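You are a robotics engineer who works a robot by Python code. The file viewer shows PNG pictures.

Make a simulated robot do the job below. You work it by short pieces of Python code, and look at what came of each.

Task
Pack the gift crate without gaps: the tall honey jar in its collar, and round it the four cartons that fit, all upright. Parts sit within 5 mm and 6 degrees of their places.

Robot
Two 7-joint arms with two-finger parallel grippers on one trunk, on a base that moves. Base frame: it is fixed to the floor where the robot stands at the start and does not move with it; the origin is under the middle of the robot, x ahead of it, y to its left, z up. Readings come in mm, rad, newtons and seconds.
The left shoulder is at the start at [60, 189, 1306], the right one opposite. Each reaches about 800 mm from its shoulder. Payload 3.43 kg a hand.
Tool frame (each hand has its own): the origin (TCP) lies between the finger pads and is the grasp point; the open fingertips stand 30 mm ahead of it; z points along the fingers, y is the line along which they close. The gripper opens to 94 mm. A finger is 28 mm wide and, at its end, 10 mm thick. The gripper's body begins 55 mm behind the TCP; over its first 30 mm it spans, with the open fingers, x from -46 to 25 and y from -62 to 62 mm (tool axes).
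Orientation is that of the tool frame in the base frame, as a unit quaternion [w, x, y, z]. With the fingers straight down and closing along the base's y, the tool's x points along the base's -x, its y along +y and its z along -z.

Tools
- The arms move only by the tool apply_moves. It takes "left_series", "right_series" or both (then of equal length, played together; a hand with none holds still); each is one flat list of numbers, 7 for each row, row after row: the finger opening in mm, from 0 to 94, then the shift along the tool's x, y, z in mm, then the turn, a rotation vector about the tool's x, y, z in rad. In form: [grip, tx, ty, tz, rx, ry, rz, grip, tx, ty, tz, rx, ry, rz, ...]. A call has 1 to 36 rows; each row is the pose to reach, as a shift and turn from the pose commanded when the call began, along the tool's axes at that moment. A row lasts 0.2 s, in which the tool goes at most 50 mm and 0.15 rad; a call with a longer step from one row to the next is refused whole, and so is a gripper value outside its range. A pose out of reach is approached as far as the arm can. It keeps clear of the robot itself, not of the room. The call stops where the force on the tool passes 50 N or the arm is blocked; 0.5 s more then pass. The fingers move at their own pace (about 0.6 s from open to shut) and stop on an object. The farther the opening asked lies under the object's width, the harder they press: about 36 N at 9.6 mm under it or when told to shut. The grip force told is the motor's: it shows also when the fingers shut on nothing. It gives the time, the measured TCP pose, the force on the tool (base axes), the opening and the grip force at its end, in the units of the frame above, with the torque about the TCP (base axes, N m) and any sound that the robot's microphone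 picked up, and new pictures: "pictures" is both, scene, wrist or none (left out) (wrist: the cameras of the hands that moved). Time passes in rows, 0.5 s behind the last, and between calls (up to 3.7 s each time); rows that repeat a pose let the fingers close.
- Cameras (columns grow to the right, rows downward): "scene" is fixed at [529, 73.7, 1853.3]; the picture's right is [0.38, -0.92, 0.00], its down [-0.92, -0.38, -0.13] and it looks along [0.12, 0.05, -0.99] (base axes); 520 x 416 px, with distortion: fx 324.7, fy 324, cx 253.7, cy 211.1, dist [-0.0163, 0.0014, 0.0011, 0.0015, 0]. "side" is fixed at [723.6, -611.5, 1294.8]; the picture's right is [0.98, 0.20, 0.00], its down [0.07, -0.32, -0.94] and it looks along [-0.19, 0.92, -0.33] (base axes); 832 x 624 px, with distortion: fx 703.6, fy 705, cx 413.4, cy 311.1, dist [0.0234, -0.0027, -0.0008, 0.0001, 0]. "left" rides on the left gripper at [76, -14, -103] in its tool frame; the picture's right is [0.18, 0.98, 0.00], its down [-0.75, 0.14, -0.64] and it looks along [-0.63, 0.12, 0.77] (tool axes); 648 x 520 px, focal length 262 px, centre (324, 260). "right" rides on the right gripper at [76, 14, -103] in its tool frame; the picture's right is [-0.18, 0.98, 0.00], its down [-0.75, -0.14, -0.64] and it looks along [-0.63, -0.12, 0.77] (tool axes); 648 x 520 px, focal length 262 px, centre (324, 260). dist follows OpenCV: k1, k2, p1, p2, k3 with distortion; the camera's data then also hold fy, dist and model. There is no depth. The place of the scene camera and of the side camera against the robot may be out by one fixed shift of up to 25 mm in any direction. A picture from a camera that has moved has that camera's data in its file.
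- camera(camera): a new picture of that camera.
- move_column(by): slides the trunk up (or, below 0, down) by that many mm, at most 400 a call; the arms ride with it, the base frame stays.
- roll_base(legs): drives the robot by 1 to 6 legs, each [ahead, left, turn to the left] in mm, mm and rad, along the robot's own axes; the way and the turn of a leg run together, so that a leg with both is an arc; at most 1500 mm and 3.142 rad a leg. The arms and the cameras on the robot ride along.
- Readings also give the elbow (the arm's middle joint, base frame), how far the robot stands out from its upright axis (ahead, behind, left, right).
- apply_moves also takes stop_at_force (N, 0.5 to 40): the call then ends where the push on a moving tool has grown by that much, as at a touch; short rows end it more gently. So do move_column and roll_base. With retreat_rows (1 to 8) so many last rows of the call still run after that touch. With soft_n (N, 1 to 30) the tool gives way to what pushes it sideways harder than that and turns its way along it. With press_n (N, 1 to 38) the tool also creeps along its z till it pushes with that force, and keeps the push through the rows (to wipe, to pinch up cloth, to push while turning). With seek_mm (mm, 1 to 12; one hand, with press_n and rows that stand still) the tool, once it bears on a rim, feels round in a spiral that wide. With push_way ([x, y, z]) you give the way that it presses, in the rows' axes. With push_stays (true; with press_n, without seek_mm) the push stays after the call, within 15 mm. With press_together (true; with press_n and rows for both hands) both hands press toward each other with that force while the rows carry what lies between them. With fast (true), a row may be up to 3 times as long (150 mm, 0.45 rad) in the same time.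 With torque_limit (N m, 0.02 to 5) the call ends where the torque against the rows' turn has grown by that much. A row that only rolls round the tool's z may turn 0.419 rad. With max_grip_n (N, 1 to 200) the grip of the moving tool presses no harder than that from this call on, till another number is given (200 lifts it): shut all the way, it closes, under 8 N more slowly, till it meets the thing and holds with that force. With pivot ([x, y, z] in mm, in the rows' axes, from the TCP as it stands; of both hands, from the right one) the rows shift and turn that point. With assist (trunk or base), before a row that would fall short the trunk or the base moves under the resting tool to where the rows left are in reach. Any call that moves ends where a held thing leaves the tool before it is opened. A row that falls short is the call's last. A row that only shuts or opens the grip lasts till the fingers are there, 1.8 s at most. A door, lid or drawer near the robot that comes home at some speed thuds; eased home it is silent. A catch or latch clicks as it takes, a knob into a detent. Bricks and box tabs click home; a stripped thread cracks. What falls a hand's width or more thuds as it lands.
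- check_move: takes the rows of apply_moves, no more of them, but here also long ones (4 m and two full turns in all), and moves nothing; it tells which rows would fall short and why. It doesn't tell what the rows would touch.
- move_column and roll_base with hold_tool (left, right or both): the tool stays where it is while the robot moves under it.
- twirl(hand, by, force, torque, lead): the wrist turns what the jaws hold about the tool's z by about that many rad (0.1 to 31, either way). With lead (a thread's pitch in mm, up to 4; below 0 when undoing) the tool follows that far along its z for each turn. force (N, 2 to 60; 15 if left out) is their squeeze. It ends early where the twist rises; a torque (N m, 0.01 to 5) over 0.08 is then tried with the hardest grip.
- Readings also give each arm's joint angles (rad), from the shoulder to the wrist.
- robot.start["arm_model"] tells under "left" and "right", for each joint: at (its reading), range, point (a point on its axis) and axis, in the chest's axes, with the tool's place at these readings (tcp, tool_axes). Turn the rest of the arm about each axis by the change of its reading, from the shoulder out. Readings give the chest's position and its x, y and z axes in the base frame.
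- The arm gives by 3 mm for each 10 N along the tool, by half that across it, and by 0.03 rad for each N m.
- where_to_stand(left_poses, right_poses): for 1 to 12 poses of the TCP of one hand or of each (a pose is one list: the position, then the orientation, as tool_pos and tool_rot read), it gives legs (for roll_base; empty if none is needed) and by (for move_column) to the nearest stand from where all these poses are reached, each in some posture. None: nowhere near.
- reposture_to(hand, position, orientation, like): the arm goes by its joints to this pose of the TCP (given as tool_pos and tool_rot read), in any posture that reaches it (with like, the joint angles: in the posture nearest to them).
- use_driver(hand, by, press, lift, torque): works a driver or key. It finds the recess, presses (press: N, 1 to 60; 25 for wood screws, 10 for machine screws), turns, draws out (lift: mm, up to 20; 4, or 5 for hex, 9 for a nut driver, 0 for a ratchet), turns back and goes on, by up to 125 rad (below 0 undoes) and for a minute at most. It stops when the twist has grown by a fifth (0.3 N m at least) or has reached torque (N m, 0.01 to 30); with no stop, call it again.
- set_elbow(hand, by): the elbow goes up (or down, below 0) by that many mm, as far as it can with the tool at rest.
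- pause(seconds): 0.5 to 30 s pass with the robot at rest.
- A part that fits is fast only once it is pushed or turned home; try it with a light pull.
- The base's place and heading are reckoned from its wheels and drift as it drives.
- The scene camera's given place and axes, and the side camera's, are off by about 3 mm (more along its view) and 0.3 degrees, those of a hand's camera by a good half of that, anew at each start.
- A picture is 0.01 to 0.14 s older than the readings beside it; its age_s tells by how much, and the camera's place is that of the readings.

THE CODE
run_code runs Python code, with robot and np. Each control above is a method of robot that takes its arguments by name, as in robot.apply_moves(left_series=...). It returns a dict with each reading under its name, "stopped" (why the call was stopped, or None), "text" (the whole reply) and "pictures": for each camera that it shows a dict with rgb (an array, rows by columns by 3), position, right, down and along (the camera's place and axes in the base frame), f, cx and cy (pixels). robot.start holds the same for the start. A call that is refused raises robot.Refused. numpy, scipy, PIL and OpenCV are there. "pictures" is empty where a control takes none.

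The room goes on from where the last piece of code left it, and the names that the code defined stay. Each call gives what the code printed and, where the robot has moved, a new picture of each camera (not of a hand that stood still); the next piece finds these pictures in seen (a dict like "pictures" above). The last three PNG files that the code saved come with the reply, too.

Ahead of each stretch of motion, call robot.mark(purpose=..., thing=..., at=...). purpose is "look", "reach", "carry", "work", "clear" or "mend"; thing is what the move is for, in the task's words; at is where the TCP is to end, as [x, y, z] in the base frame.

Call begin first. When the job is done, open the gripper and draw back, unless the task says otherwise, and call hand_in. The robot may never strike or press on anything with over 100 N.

Request:
begin()

```text
The code runs in /workdir/runs/start0.
time: 0.0
left_tool_pos: [340.8, 236.7, 1190.9]
left_tool_rot: [0.0, 0.0, 1.0, 0.0]
left_wrist_force: [-0.7, 0.0, -0.4]
left_moment: [0.0, 0.02, 0.0]
left_opening: 94.1
left_finger_force: 0.1
left_joint angles: [0.168, 0.12, 0.208, 2.222, 0.0, 0.592, -0.168]
left_elbow: [162.8, 208.2, 1606.0]
right_tool_pos: [284.9, -32.8, 1149.9]
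right_tool_rot: [0.0, 0.001, 1.0, 0.0]
right_wrist_force: [0.1, 0.3, -1.3]
right_moment: [0.0, -0.01, 0.01]
right_opening: 94.3
right_finger_force: 0.1
right_joint angles: [-0.611, 0.133, 0.372, 2.203, 0.0, 0.435, 0.613]
right_elbow: [168.2, -115.7, 1588.3]
trunk travel left (down, up): [-878.0, 112.0]
robot x, y, heading: [0.9, -1.1, 0.0]
stands out: [388.0, 230.0, 299.0, 279.0]
chest position: [0.9, 1.7, 1304.6]
chest axes: [[1.0, 0.0, -0.0009], [0.0, 1.0, -0.0006], [0.0009, 0.0006, 1.0]]
at 0 s; pictures: scene, right, left, side
```

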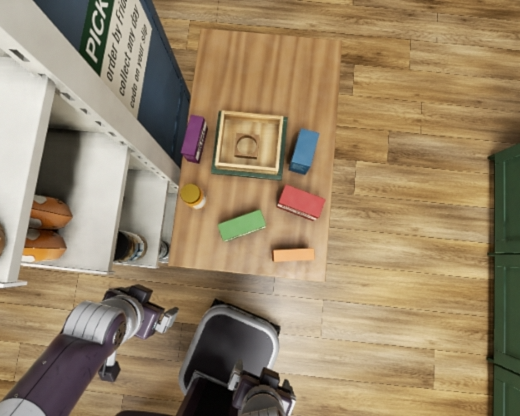

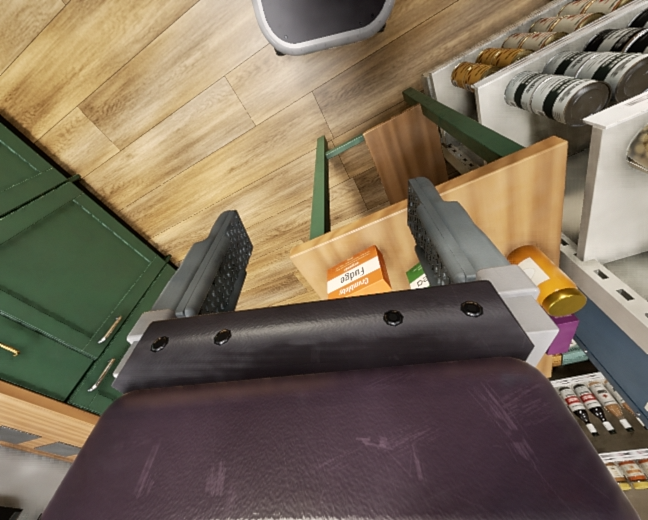

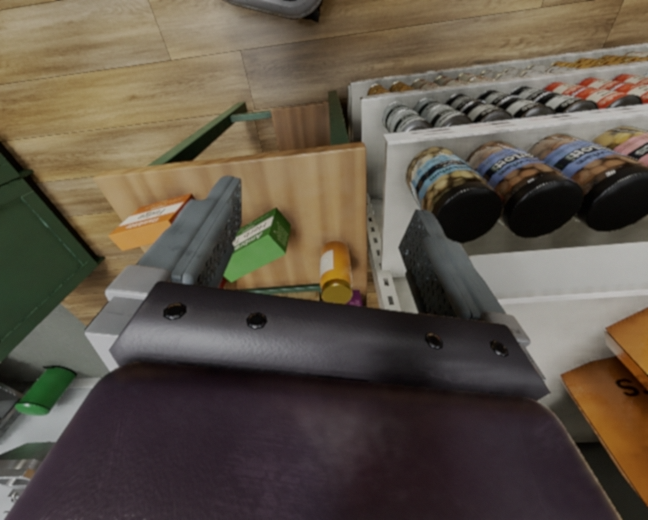

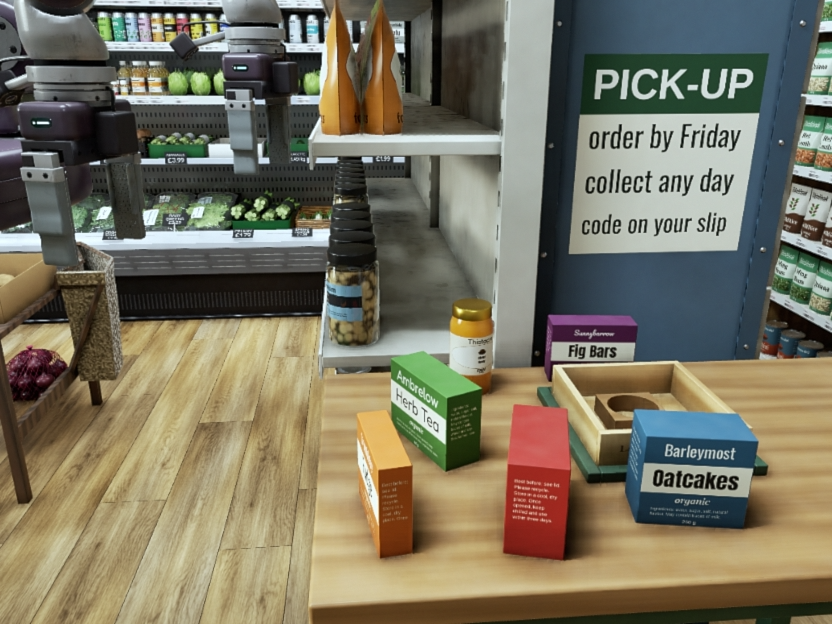

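```python
import cv2, json
from PIL import Image
S=robot.start
print(S.keys())
for k,v in S['pictures'].items():
    print(k,{a:(b if a!='rgb' else b.shape) for a,b in v.items()})
print(S['arm_model'])
P=S['pictures']
def crop(img,box,s,name):
    x0,y0,x1,y1=box
    c=cv2.resize(img[y0:y1,x0:x1],None,fx=s,fy=s,interpolation=cv2.INTER_CUBIC)
    Image.fromarray(c).save(name)
crop(P['scene']['rgb'],(160,90,350,290),6,'a.png')
crop(P['side']['rgb'],(330,280,800,580),3,'b.png')
```

```text
dict_keys(['stopped', 'text', 'time', 'left_tool_pos', 'left_tool_rot', 'left_wrist_force', 'left_moment', 'left_opening', 'left_finger_force', 'left_joint angles', 'left_elbow', 'right_tool_pos', 'right_tool_rot', 'right_wrist_force', 'right_moment', 'right_opening', 'right_finger_force', 'right_joint angles', 'right_elbow', 'trunk travel left (down, up)', 'robot x, y, heading', 'stands out', 'chest position', 'chest axes', 'pictures', 'arm_model'])
scene {'position': array([ 529. ,   73.7, 1853.3]), 'right': array([ 0.3817, -0.9243,  0.    ]), 'down': array([-0.9158, -0.3782, -0.1349]), 'along': array([ 0.1247,  0.0515, -0.9909]), 'f': 324.7, 'cx': 253.7, 'cy': 211.1, 'fy': 324.0, 'dist': array([-0.0163,  0.0014,  0.0011,  0.0015,  0.    ]), 'model': 'radial', 'age_s': 0.067, 'rgb': (416, 520, 3)}
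right {'position': array([ 209. ,  -16.8, 1250.6]), 'right': array([ 1.814e-01,  9.834e-01, -6.000e-04]), 'down': array([ 0.754 , -0.1387,  0.6421]), 'along': array([ 0.6313, -0.117 , -0.7666]), 'f': 262.2, 'cx': 324.0, 'cy': 260.0, 'age_s': 0.039, 'rgb': (520, 648, 3)}
left {'position': array([ 264.9,  221.7, 1295. ]), 'right': array([-0.1844,  0.9828, -0.0012]), 'down': array([0.7535, 0.1421, 0.6418]), 'along': array([ 0.631 ,  0.1174, -0.7669]), 'f': 262.2, 'cx': 324.0, 'cy': 260.0, 'age_s': 0.046, 'rgb': (520, 648, 3)}
side {'position': array([ 723.6, -611.5, 1294.8]), 'right': array([0.9792, 0.2031, 0.    ]), 'down': array([ 0.0668, -0.3223, -0.9443]), 'along': array([-0.1918,  0.9246, -0.3291]), 'f': 703.6, 'cx': 413.4, 'cy': 311.1, 'fy': 705.0, 'dist': array([ 0.0234, -0.0027, -0.0008,  0.0001,  0.    ]), 'model': 'radial', 'age_s': 0.101, 'rgb': (624, 832, 3)}
{'left': {'at': [0.16685, 0.12095, 0.20787, 2.22128, 0.0, 0.59149, -0.16703], 'range': [[-2.25147, 2.25147], [-0.31416, 2.70526], [-0.45379, 1.65806], [0.03491, 2.56563], [-2.86234, 2.86234], [-2.00713, 0.95993], [-3.00197, 3.00197]], 'point': [[59.0, 188.2, -99.4], [58.9, 188.1, 0.6], [77.6, 191.2, 158.2], [160.4, 205.1, 297.3], [236.5, 217.9, 244.9], [337.7, 235.0, 92.3], [337.8, 235.1, 22.3]], 'axis': [[-0.0009, -0.0006, 1.0], [-0.1661, 0.9861, 0.0004], [-0.1661, 0.9861, 0.0004], [-0.1661, 0.9861, 0.0004], [-0.5506, -0.0931, 0.8296], [-0.1661, 0.9861, 0.0004], [-0.0009, -0.0006, 1.0]], 'slides': [False, False, False, False, False, False, False], 'tcp': [337.9, 235.2, -112.7], 'tool_axes': [[-1.0, 0.0001, -0.0009], [0.0001, 1.0, 0.0006], [0.0009, 0.0006, -1.0]]}, 'right': {'at': [-0.61156, 0.13212, 0.37193, 2.20243, -0.00052, 0.43494, 0.61209], 'range': [[-2.25147, 2.25147], [-0.31416, 2.70526], [-0.45379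, 1.65806], [0.03491, 2.56563], [-2.86234, 2.86234], [-2.00713, 0.95993], [-3.00197, 3.00197]], 'point': [[59.0, -189.5, -99.7], [58.9, -189.6, 0.3], [75.9, -177.6, 157.7], [163.4, -116.3, 280.1], [219.1, -77.2, 216.3], [282.7, -32.6, 49.6], [282.8, -32.6, -20.4]], 'axis': [[0.0009, 0.0006, -1.0], [-0.5741, 0.8188, 0.0], [-0.5741, 0.8188, 0.0], [-0.5741, 0.8188, 0.0], [0.3459, 0.2425, -0.9064], [-0.5745, 0.8185, -0.0003], [0.0011, 0.0004, -1.0]], 'slides': [False, False, False, False, False, False, False], 'tcp': [282.9, -32.5, -155.4], 'tool_axes': [[-1.0, 0.0, -0.0011], [0.0, 1.0, 0.0004], [0.0011, 0.0004, -1.0]]}}
at 0 s; pictures: a.png, b.png
```

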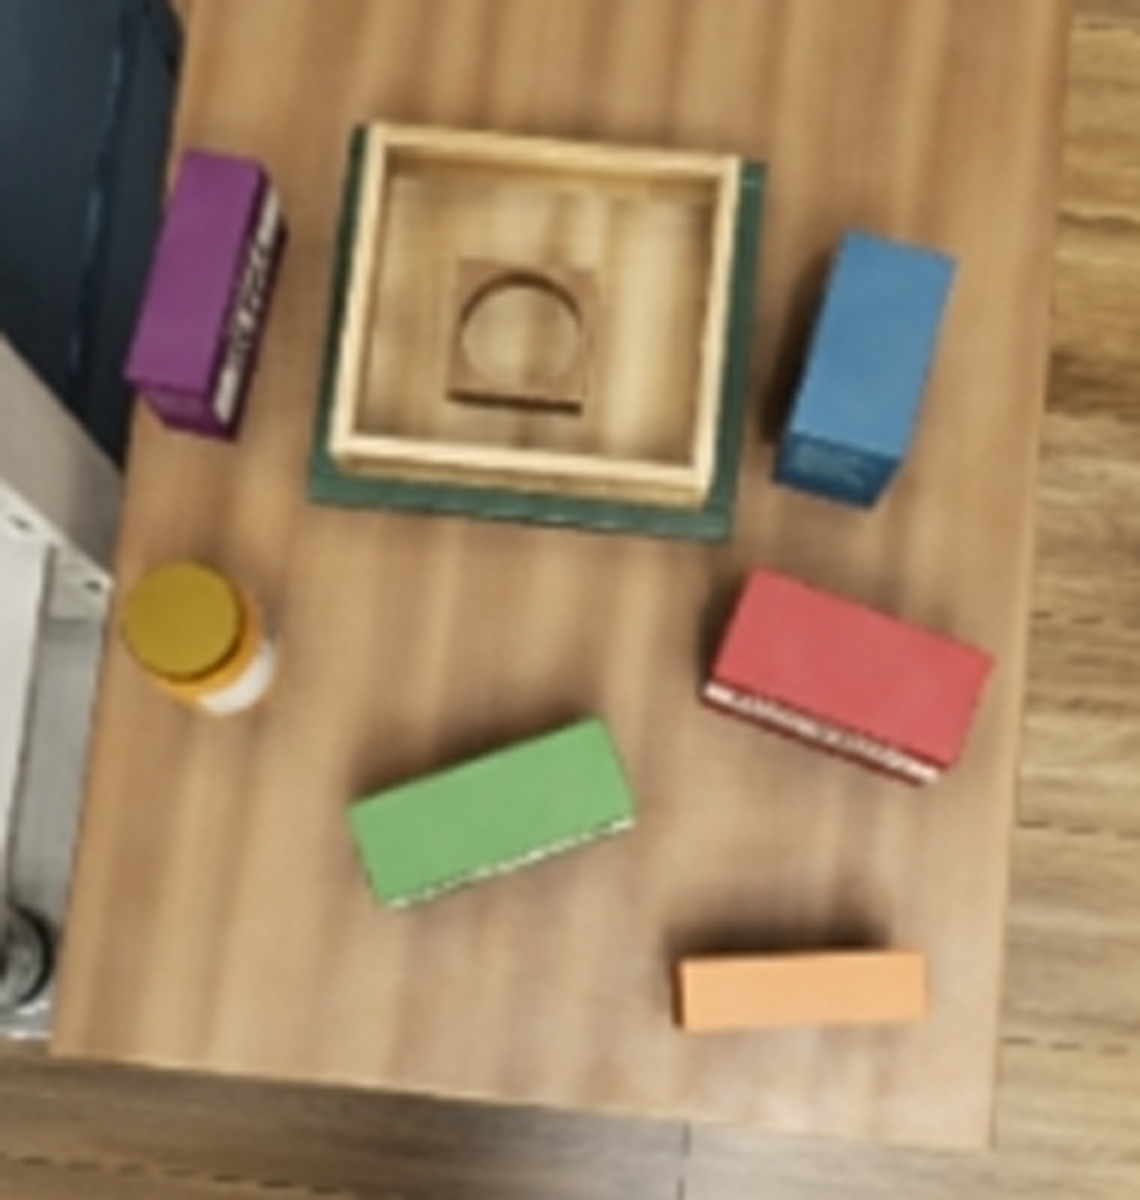

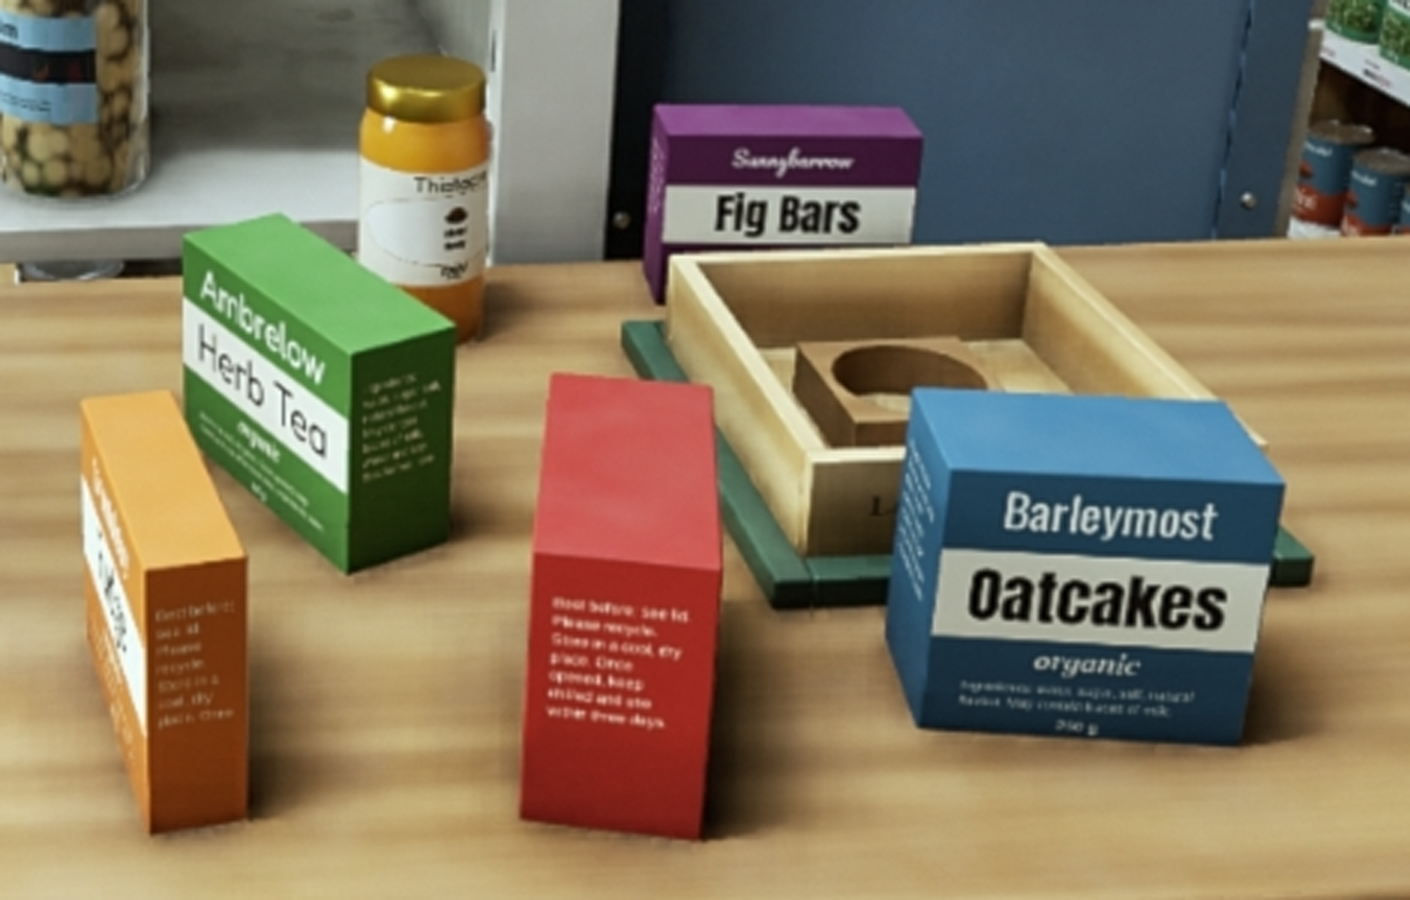

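```python
from scipy.optimize import least_squares
from scipy.spatial.transform import Rotation as Rot
np.set_printoptions(precision=2,suppress=True,linewidth=150)
def camR(c):
    R=np.array([c['right'],c['down'],c['along']],float)
    U,_,Vt=np.linalg.svd(R); return U@Vt
def proj(c,X):
    X=np.atleast_2d(np.array(X,float))
    p=(X-c['position'])@camR(c).T
    x=p[:,0]/p[:,2]; y=p[:,1]/p[:,2]
    if 'dist' in c:
        k1,k2,p1,p2,k3=c['dist']; r2=x*x+y*y
        rad=1+k1*r2+k2*r2**2+k3*r2**3
        x,y=x*rad+2*p1*x*y+p2*(r2+2*x*x), y*rad+p1*(r2+2*y*y)+2*p2*x*y
    return np.stack([c['f']*x+c['cx'],c.get('fy',c['f'])*y+c['cy']],1)
def ray(c,uv):
    K=np.array([[c['f'],0,c['cx']],[0,c.get('fy',c['f']),c['cy']],[0,0,1]])
    d=np.array(c.get('dist',np.zeros(5)),float)
    n=cv2.undistortPoints(np.array([[uv]],float),K,d)[0,0]
    v=camR(c).T@np.array([n[0],n[1],1]); return v/np.linalg.norm(v)
def onz(c,uv,z):
    v=ray(c,uv); return c['position']+v*(z-c['position'][2])/v[2]
def tri(obs):
    A=np.zeros((3,3));b=np.zeros(3)
    for c,uv in obs:
        v=ray(c,uv);M=np.eye(3)-np.outer(v,v);A+=M;b+=M@c['position']
    X=np.linalg.solve(A,b)
    return X,[proj(c,X)[0]-uv for c,uv in obs]
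sc,sd=P['scene'],P['side']
A=lambda x,y:np.array([160+(x+.5)/6-.5,90+(y+.5)/6-.5])
B=lambda x,y:np.array([330+(x+.5)/3-.5,280+(y+.5)/3-.5])
pairs={
'orange':[((679,960),(171,392)),((922,950),(247,556)),((927,1018),(146,570)),((685,1031),(81,397))],
'green':[((347,808),(279,212)),((600,716),(456,324)),((636,812),(353,354)),((383,907),(184,235))],
'red':[((759,566),(711,386)),((994,658),(722,570)),((948,771),(533,553)),((711,677),(552,373))],
'blue':[((846,231),(1222,402)),((957,259),(1285,484)),((902,457),(948,470)),((788,430),(912,389))],
'purple':[((187,150),(904,108)),((265,163),(922,137)),((208,392),(668,137)),((128,377),(656,104))],
'crate':[((369,123),(1043,242)),((740,157),(1268,445)),((712,487),(808,462)),((332,452),(670,256))],
'collar':[((459,257),(960,338)),((446,392),(797,342)),((582,403),(853,421))],
}
for k,v in pairs.items():
    Xs=[]
    for a,b in v:
        X,r=tri([(sc,A(*a)),(sd,B(*b))]);Xs.append(X)
        print(k,X,r)
    Xs=np.array(Xs);print('   sides',np.linalg.norm(Xs-np.roll(Xs,-1,0),axis=1))
```

```text
orange [562.5   31.   954.32] [array([-0.03,  0.27]), array([ 0.72, -0.03])]
orange [609.93 -69.89 955.36] [array([ 0.  , -0.01]), array([-0.03,  0.  ])]
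orange [582.01 -83.11 955.08] [array([ 0.  , -0.02]), array([-0.07,  0.  ])]
orange [533.87  16.61 956.65] [array([-0.02,  0.19]), array([ 0.5 , -0.01])]
   sides [111.49  30.89 110.75  32.12]
green [568.45 199.28 954.66] [array([-0.06,  0.36]), array([ 0.8 , -0.06])]
green [653.5  107.47 953.65] [array([-0.06,  0.25]), array([ 0.64, -0.07])]
green [618.96  75.1  953.3 ] [array([ 0., -0.]), array([-0.,  0.])]
green [533.9  166.12 954.88] [array([ 0.01, -0.07]), array([-0.16,  0.01])]
   sides [125.15  47.34 124.59  47.9 ]
red [746.82  65.46 958.76] [array([-0.11,  0.34]), array([ 0.95, -0.15])]
red [749.24 -51.97 957.39] [array([ 0.  , -0.01]), array([-0.02,  0.  ])]
red [692.81 -51.24 955.44] [array([ 0.1 , -0.39]), array([-1.23,  0.13])]
red [690.84  66.7  957.13] [array([ 0.03, -0.12]), array([-0.33,  0.04])]
   sides [117.46  56.48 117.97  56.02]
blue [915.95  87.81 959.45] [array([-0.13,  0.28]), array([ 0.89, -0.2 ])]
blue [923.22  33.53 959.17] [array([-0.15,  0.3 ]), array([ 1.04, -0.22])]
blue [821.43  22.53 958.33] [array([-0.18,  0.44]), array([ 1.42, -0.26])]
blue [813.97  77.18 958.72] [array([-0.05,  0.13]), array([ 0.4 , -0.07])]
   sides [ 54.76 102.38  55.16 102.53]
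purple [837.29 401.12 950.09] [array([ 0.02, -0.06]), array([-0.13,  0.03])]
purple [843.96 362.89 949.91] [array([-0.16,  0.47]), array([ 1.04, -0.25])]
purple [727.59 341.75 948.74] [array([-0.12,  0.44]), array([ 0.94, -0.17])]
purple [720.08 379.78 951.31] [array([-0.05,  0.16]), array([ 0.33, -0.06])]
   sides [ 38.81 118.28  38.85 119.14]
crate [897.41 334.32 913.14] [array([-0.09,  0.25]), array([ 0.61, -0.15])]
crate [952.15 152.73 912.61] [array([-0.18,  0.38]), array([ 1.18, -0.26])]
crate [785.24 101.29 914.22] [array([-0.19,  0.57]), array([ 1.63, -0.27])]
crate [731.27 282.64 913.36] [array([-0.06,  0.21]), array([ 0.48, -0.08])]
   sides [189.66 174.67 189.21 173.99]
collar [856.4  268.18 891.98] [array([-0.05,  0.14]), array([ 0.37, -0.08])]
collar [786.82 245.83 893.72] [array([-0.05,  0.15]), array([ 0.37, -0.07])]
collar [807.24 179.6  892.55] [array([-0.15,  0.43]), array([ 1.17, -0.21])]
   sides [ 73.1   69.32 101.31]
at 0 s; pictures: none, as the robot has not moved
```

```python
ims={'scene':[],'side':[]}
for i in range(6):
    for n in ims:
        r=robot.camera(camera=n); ims[n].append(r['pictures'][n]['rgb'].astype(float))
print([np.std(ims[n][0]-ims[n][1]) for n in ims], r['time'] if 'time' in r else r.keys())
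scA=np.mean(ims['scene'],0); sdA=np.mean(ims['side'],0)
crop(scA.astype(np.uint8),(205,105,295,185),13,'a.png')
crop(sdA.astype(np.uint8),(530,305,780,495),6,'b.png')
```

```text
[np.float64(1.0825292563905822), np.float64(1.0873547255032074)] dict_keys(['stopped', 'text', 'taken', 'pictures'])
at 0 s; pictures: a.png, b.png
```

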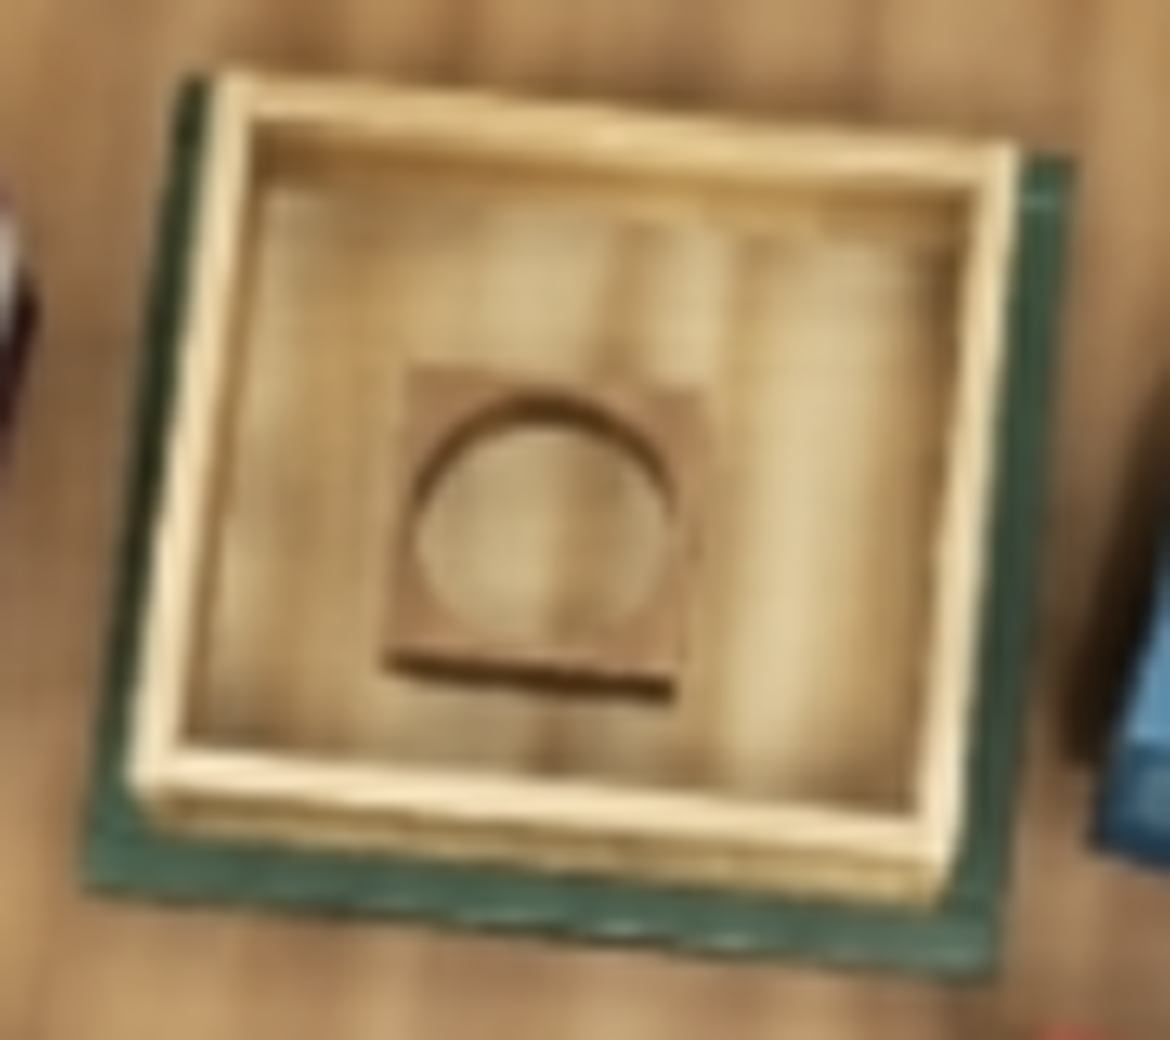

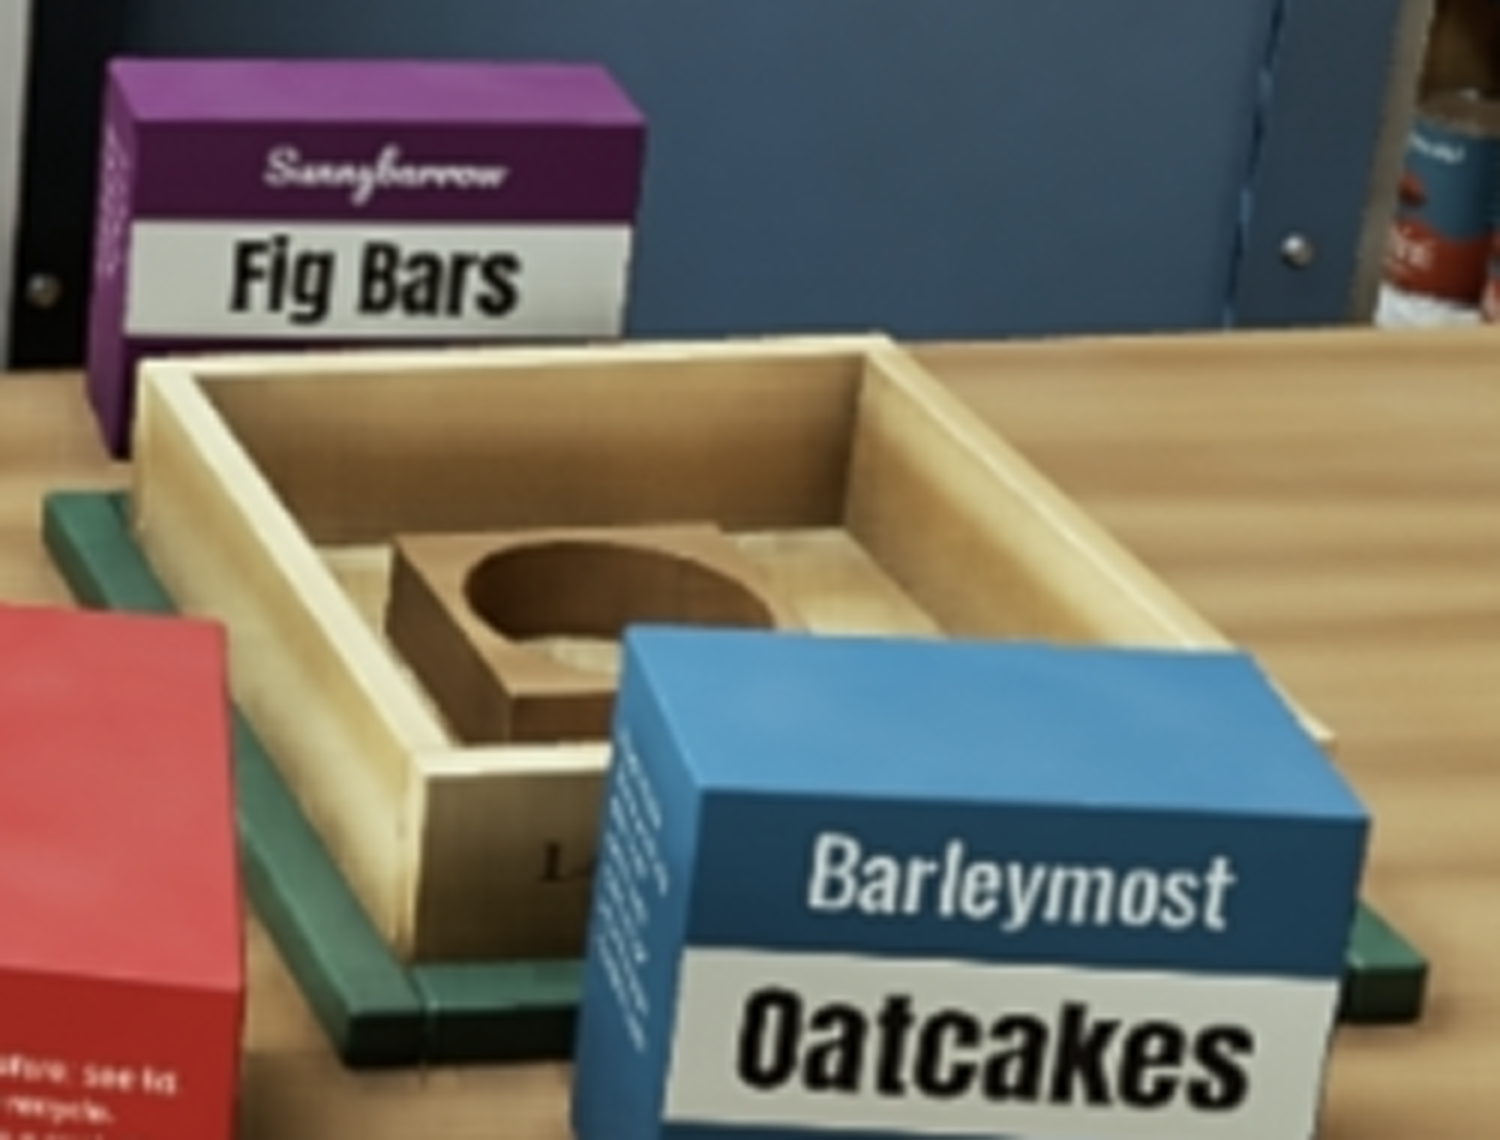

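```python
from scipy.ndimage import map_coordinates, gaussian_filter
C=lambda x,y:np.array([205+(x+.5)/13-.5,105+(y+.5)/13-.5])
D=lambda x,y:np.array([530+(x+.5)/6-.5,305+(y+.5)/6-.5])
# table height from bottom corners
def zbelow(c,uv,xy):
    v=ray(c,uv); t=np.dot(np.array(xy)-c['position'][:2],v[:2])/np.dot(v[:2],v[:2]); return c['position']+t*v
for uv,xy in [((151,832),(582,-83.1)),((247,818),(609.9,-69.9)),((347,572),(619,75.1)),((520,818),(692.8,-51.2)),((700,838),(749.2,-52)),((921,728),(821.4,22.5)),((1242,743),(923.2,33.5)),((657,303),(727.6,341.8))]:
    print(zbelow(sd,B(*uv),xy))
print('floor',zbelow(sd,D(845,528),(892,324)))
O=np.mean([[897.41,334.32],[952.15,152.73],[785.24,101.29],[731.27,282.64]],0)
ang=np.arctan2(51.55,166.5); print(O,np.degrees(ang))
eu=np.array([np.cos(ang),np.sin(ang)]);ev=np.array([-eu[1],eu[0]])
uvf=lambda X:np.array([(X[:2]-O)@eu,(X[:2]-O)@ev])
for p in [(250,120),(975,188),(918,815),(180,745)]: print('inner',uvf(onz(sc,C(*p),913.3)))
for p in [(408,362),(703,390),(678,678),(383,652)]: print('collar',uvf(onz(sc,C(*p),892.7)))
for p in [(395,535),(718,523),(511,697)]: print('collar side',uvf(onz(sd,D(*p),892.7)))
print(tri([(sc,A(182,618)),(sd,B(427,74))]))
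```

```text
[582.13 -83.06 861.79]
[609.89 -69.9  861.31]
[618.12  74.96 862.5 ]
[693.85 -51.14 860.37]
[749.21 -52.   862.6 ]
[821.37  22.5  860.73]
[923.28  33.47 862.67]
[726.52 341.8  862.82]
floor [891.4  324.11 868.52]
[841.52 217.74] 17.203027295327033
inner [77.49 85.15]
inner [ 76.04 -85.82]
inner [-76.26 -85.02]
inner [-75.09  85.2 ]
collar [29.39 44.1 ]
collar [ 28.77 -26.44]
collar [-42.45 -26.95]
collar [-42.42  42.82]
collar side [-43.66  44.65]
collar side [28.04 43.89]
collar side [-45.54 -28.88]
(array([617.87, 298.28, 986.75]), [array([-0.09,  0.39]), array([ 0.79, -0.1 ])])
at 0 s; pictures: none, as the robot has not moved
```

```python
for p in [(168,265),(325,281),(340,39),(201,28)]:
    X=onz(sc,p,862);print('table',X,uvf(X))
for a,b in [((110,273),(308,140)),((158,267),(318,358)),((129,147),(502,137))]:
    X,r=tri([(sc,a),(sd,b)]);print('shelf',X,uvf(X),r)
L,Rr=P['left'],P['right']
for nm,a,b in [('tableNL',(365,143),(568,140)),('tableNR',(95,178),(290,256)),('jar top',(336,294),(567,301))]:
    X,r=tri([(L,a),(Rr,b)]);print(nm,X,uvf(X),r)
crop(L['rgb'],(80,60,420,330),4,'a.png')
crop(Rr['rgb'],(240,0,620,380),3,'b.png')
crop(sc['rgb'],(0,0,360,416),3,'c.png')
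```

```text
table [402.93 301.7  862.  ] [-394.14  209.92]
table [ 539.62 -152.76  862.  ] [-397.98 -264.64]
table [1301.92   81.37  862.  ] [ 399.48 -266.45]
table [1162.18  527.66  862.  ] [397.97 201.21]
shelf [ 384.7   324.63 1197.93] [-404.77  237.21] [array([-0.15,  1.08]), array([1.58, 0.1 ])]
shelf [385.29 322.49 877.01] [-404.83  234.99] [array([-0.11,  0.98]), array([1.93, 0.  ])]
shelf [ 638.46  401.95 1199.53] [-139.49  236.01] [array([ 0.15, -0.58]), array([-0.9 ,  0.19])]
tableNL [379.15 309.09 849.55] [-414.67  224.01] [array([-0.57,  1.11]), array([ 0.7 , -1.38])]
tableNR [ 523.77 -144.72  842.83] [-410.74 -252.27] [array([ 0.34, -0.65]), array([-0.09,  0.64])]
jar top [598.01 307.2  972.99] [-206.16  157.47] [array([ 0.91, -2.29]), array([-0.22,  2.72])]
at 0 s; pictures: a.png, b.png, c.png
```

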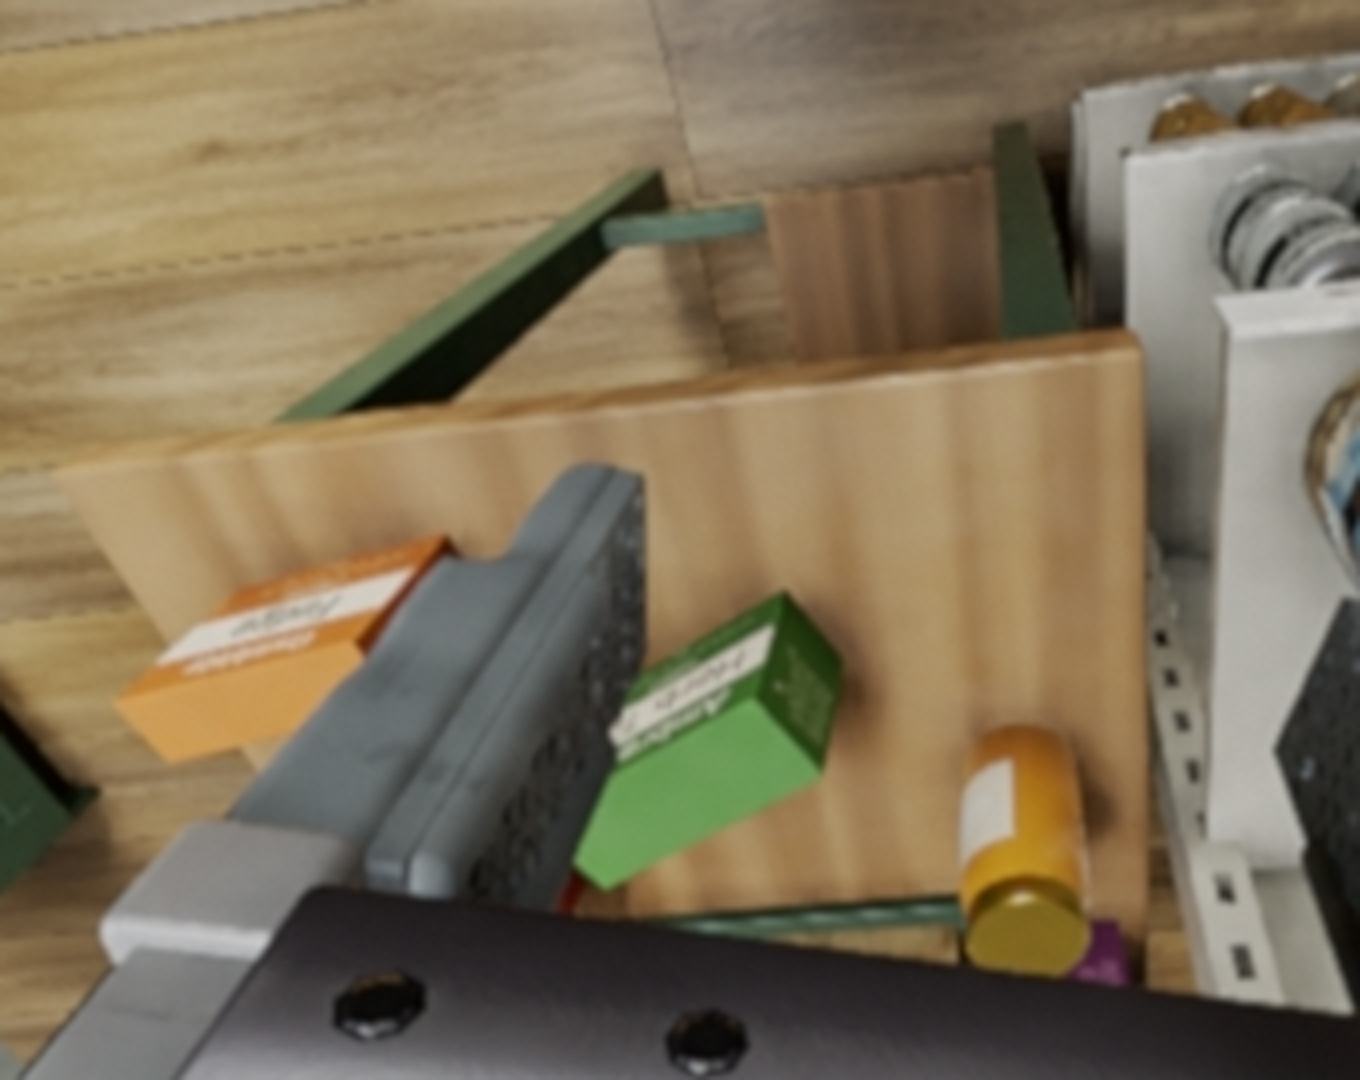

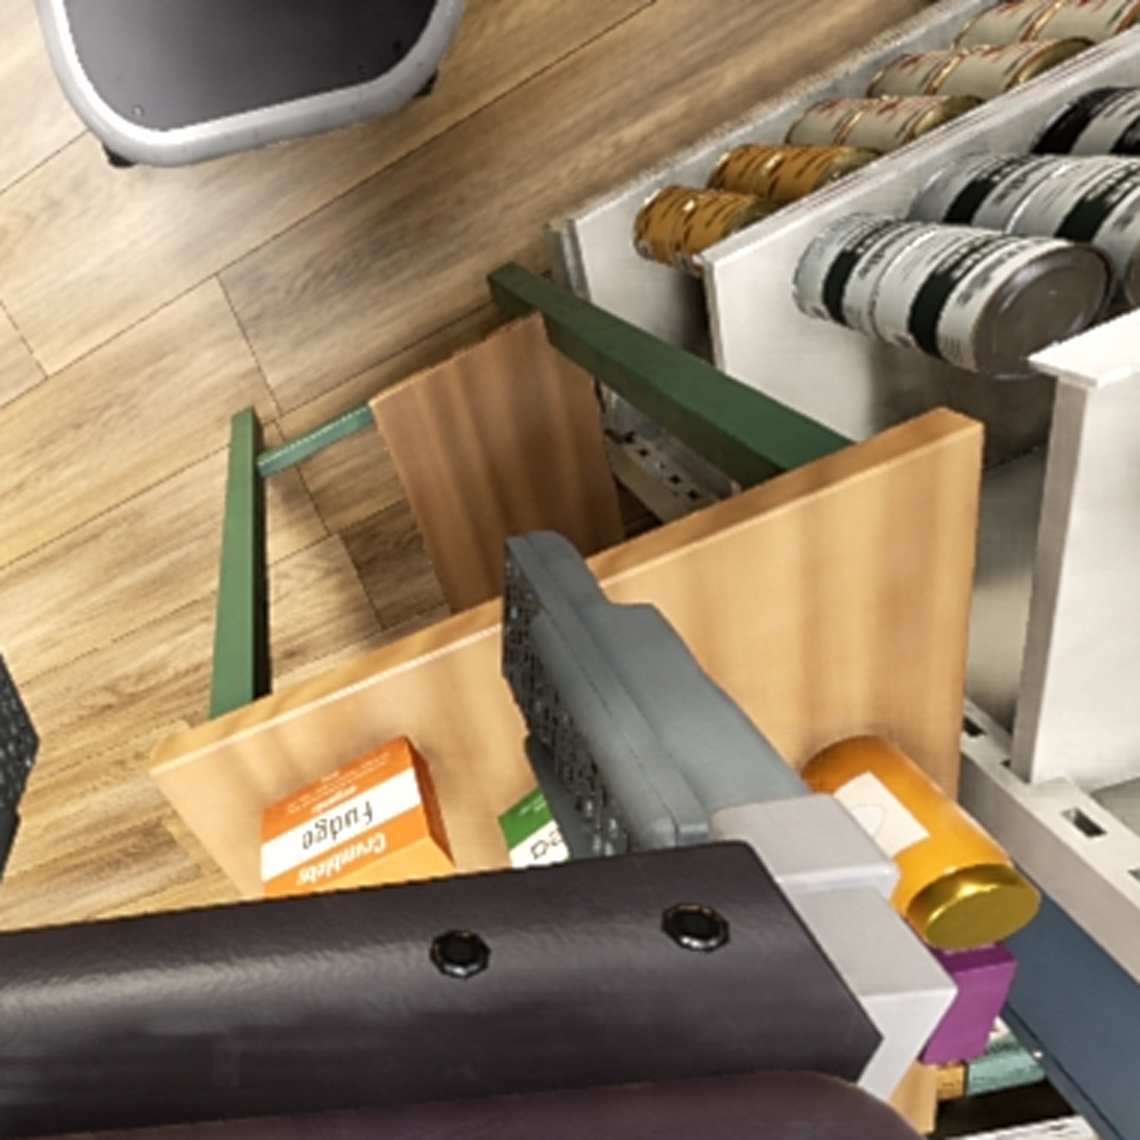

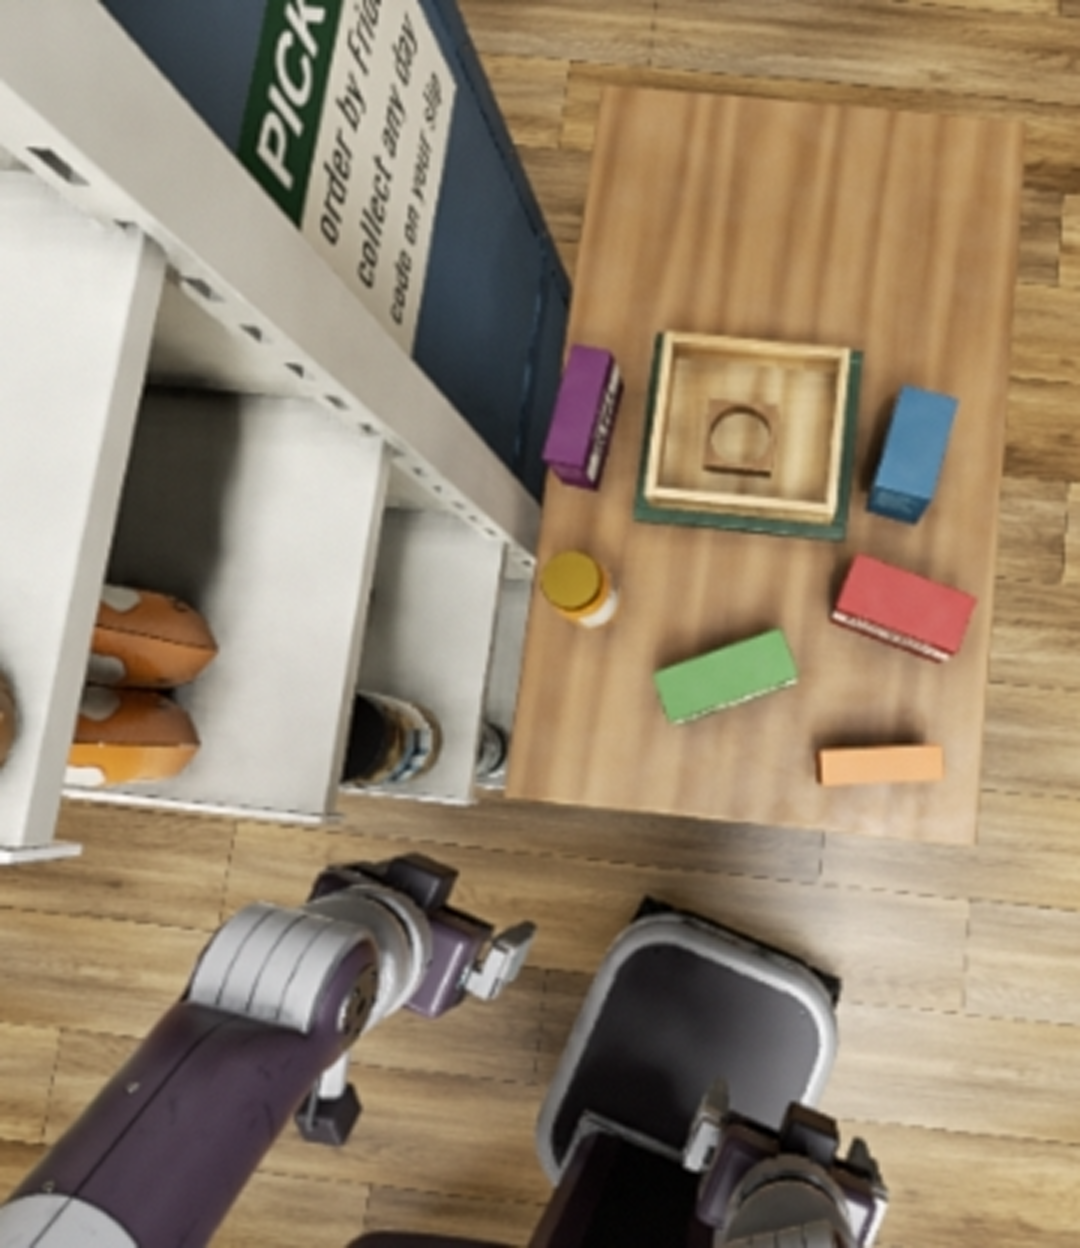

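```python
E=lambda x,y:np.array([80+(x+.5)/4-.5,60+(y+.5)/4-.5])
F=lambda x,y:np.array([240+(x+.5)/3-.5,0+(y+.5)/3-.5])
G=lambda x,y:np.array([(x+.5)/3-.5,(y+.5)/3-.5])
obs=[(L,E(1143,349),(402.9,301.7,862)),(L,E(55,474),(539.6,-152.8,862)),(L,E(750,697),(533.9,166.1,954.3)),(L,E(821,775),(568.5,199.3,954.3)),(L,E(604,889),(653.5,107.5,954.3)),(L,E(786,590),(533.9,166.1,862)),
(L,E(117,707),(582,-83.1,955.3)),(L,E(166,763),(609.9,-69.9,955.3)),(L,E(445,535),(533.9,16.6,862)),(L,E(1027,940),(617.9,298.3,986.8)),
(Rr,F(982,424),(402.9,301.7,862)),(Rr,F(150,770),(539.6,-152.8,862)),(Rr,F(405,737),(533.9,16.6,862)),(Rr,F(983,912),(617.9,298.3,986.8)),(Rr,F(1017,961),(720.1,379.8,950))]
f=lambda s:np.concatenate([proj(c,np.array(X)+s)[0]-uv for c,uv,X in obs])
r=least_squares(f,np.zeros(3));print(r.x,r.fun.reshape(-1,2).T); shift0=r.x
for nm,a,b in [('legR foot',E(662,170),F(252,407)),('legL foot',E(1024,120),F(512,262)),('lowshelf',E(762,197),F(370,402)),('shelf plinth',E(1082,92),F(570,222))]:
    X,r=tri([(L,a),(Rr,b)]);print(nm,X,uvf(X-shift0),r)
sc2=dict(sc);sc2['position']=sc['position']+shift0
for a,b in [(G(645,897),F(432,93)),(G(840,977),F(115,166))]:
    print('base',tri([(sc2,a),(Rr,b)]))
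for p in [(700,917),(800,958),(836,1045),(575,1010),(541,1120),(620,935)]: print('base rim',onz(sc2,G(*p),300),onz(sc2,G(*p),200))
for p in [(300,140),(45,10),(463,10),(170,166)]: print('base rimR',onz(Rr,F(*p),300),onz(Rr,F(*p),200))
for nm,a,b in [('sign BR',G(455,88),(738,250)),('sign BL',G(412,358),(568,253))]:
    X,r=tri([(sc,a),(sd,b)]);print(nm,X,uvf(X),r)
for p in [(490,155),(489,357)]: print('cab',uvf(onz(sc,p,0)))
for p in [(22,502),(97,404)]: print('stand',onz(sd,p,0))
crop(sd['rgb'],(0,0,320,290),4,'a.png')
```

```text
[-17.82   8.16 -10.39] [[-1.37 -1.76 -0.59  0.33  1.39 -1.28  0.2   1.92  1.11 -0.05  1.61 -0.43  0.64 -0.07 -0.18]
 [ 1.48  0.16 -0.46 -0.41 -1.04 -1.4  -2.03 -1.32 -1.38 -0.76  2.22  2.34 -1.45  2.6   0.58]]
legR foot [530.06 -78.29 -14.88] [-370.47 -203.74] [array([-0.06,  0.19]), array([ 0.02, -0.19])]
legL foot [411.27 296.48   1.33] [-373.1  189.4] [array([-0.1 ,  0.23]), array([ 0.06, -0.27])]
lowshelf [477.5   71.13 268.49] [-376.49  -45.46] [array([-0.08,  0.23]), array([ 0.04, -0.25])]
shelf plinth [368.18 340.87  93.2 ] [-401.14  244.55] [array([-0.05,  0.11]), array([ 0.03, -0.13])]
base (array([220.39, 185.73,  73.73]), [array([ 0.09, -0.02]), array([ 0.12, -0.13])])
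base (array([ 218.58, -190.01,   33.58]), [array([0.09, 0.03]), array([ 0.13, -0.04])])
base rim [262.17  82.65 300.  ] [246.03  82.7  200.  ]
base rim [264.39 -82.55 300.  ] [248.39 -93.21 200.  ]
base rim [ 166.83 -180.97  300.  ] [ 144.51 -198.01  200.  ]
base rim [ 61.97 205.02 300.  ] [ 32.86 213.   200.  ]
base rim [-103.71  188.18  300.  ] [-143.57  195.07  200.  ]
base rim [190.21 185.8  300.  ] [169.41 192.53 200.  ]
base rimR [229.46  23.6  300.  ] [231.61  27.84 200.  ]
base rimR [ 102.99 -180.97  300.  ] [  91.83 -198.24  200.  ]
base rimR [168.65 174.88 300.  ] [164.41 195.04 200.  ]
base rimR [ 226.01 -100.95  300.  ] [ 227.8 -109.8  200. ]
sign BR [1012.59  591.49 1009.24] [273.96 306.43] [array([ 0.1 , -0.29]), array([-0.54,  0.18])]
sign BL [ 745.81  509.22 1012.5 ] [ -5.21 306.74] [array([-0.25,  0.92]), array([ 1.61, -0.38])]
cab [  375.11 -1387.96]
cab [ -774.92 -1375.38]
stand [-862.53 1000.29    0.  ]
stand [-1051.76  1649.82     0.  ]
at 0 s; pictures: a.png
```

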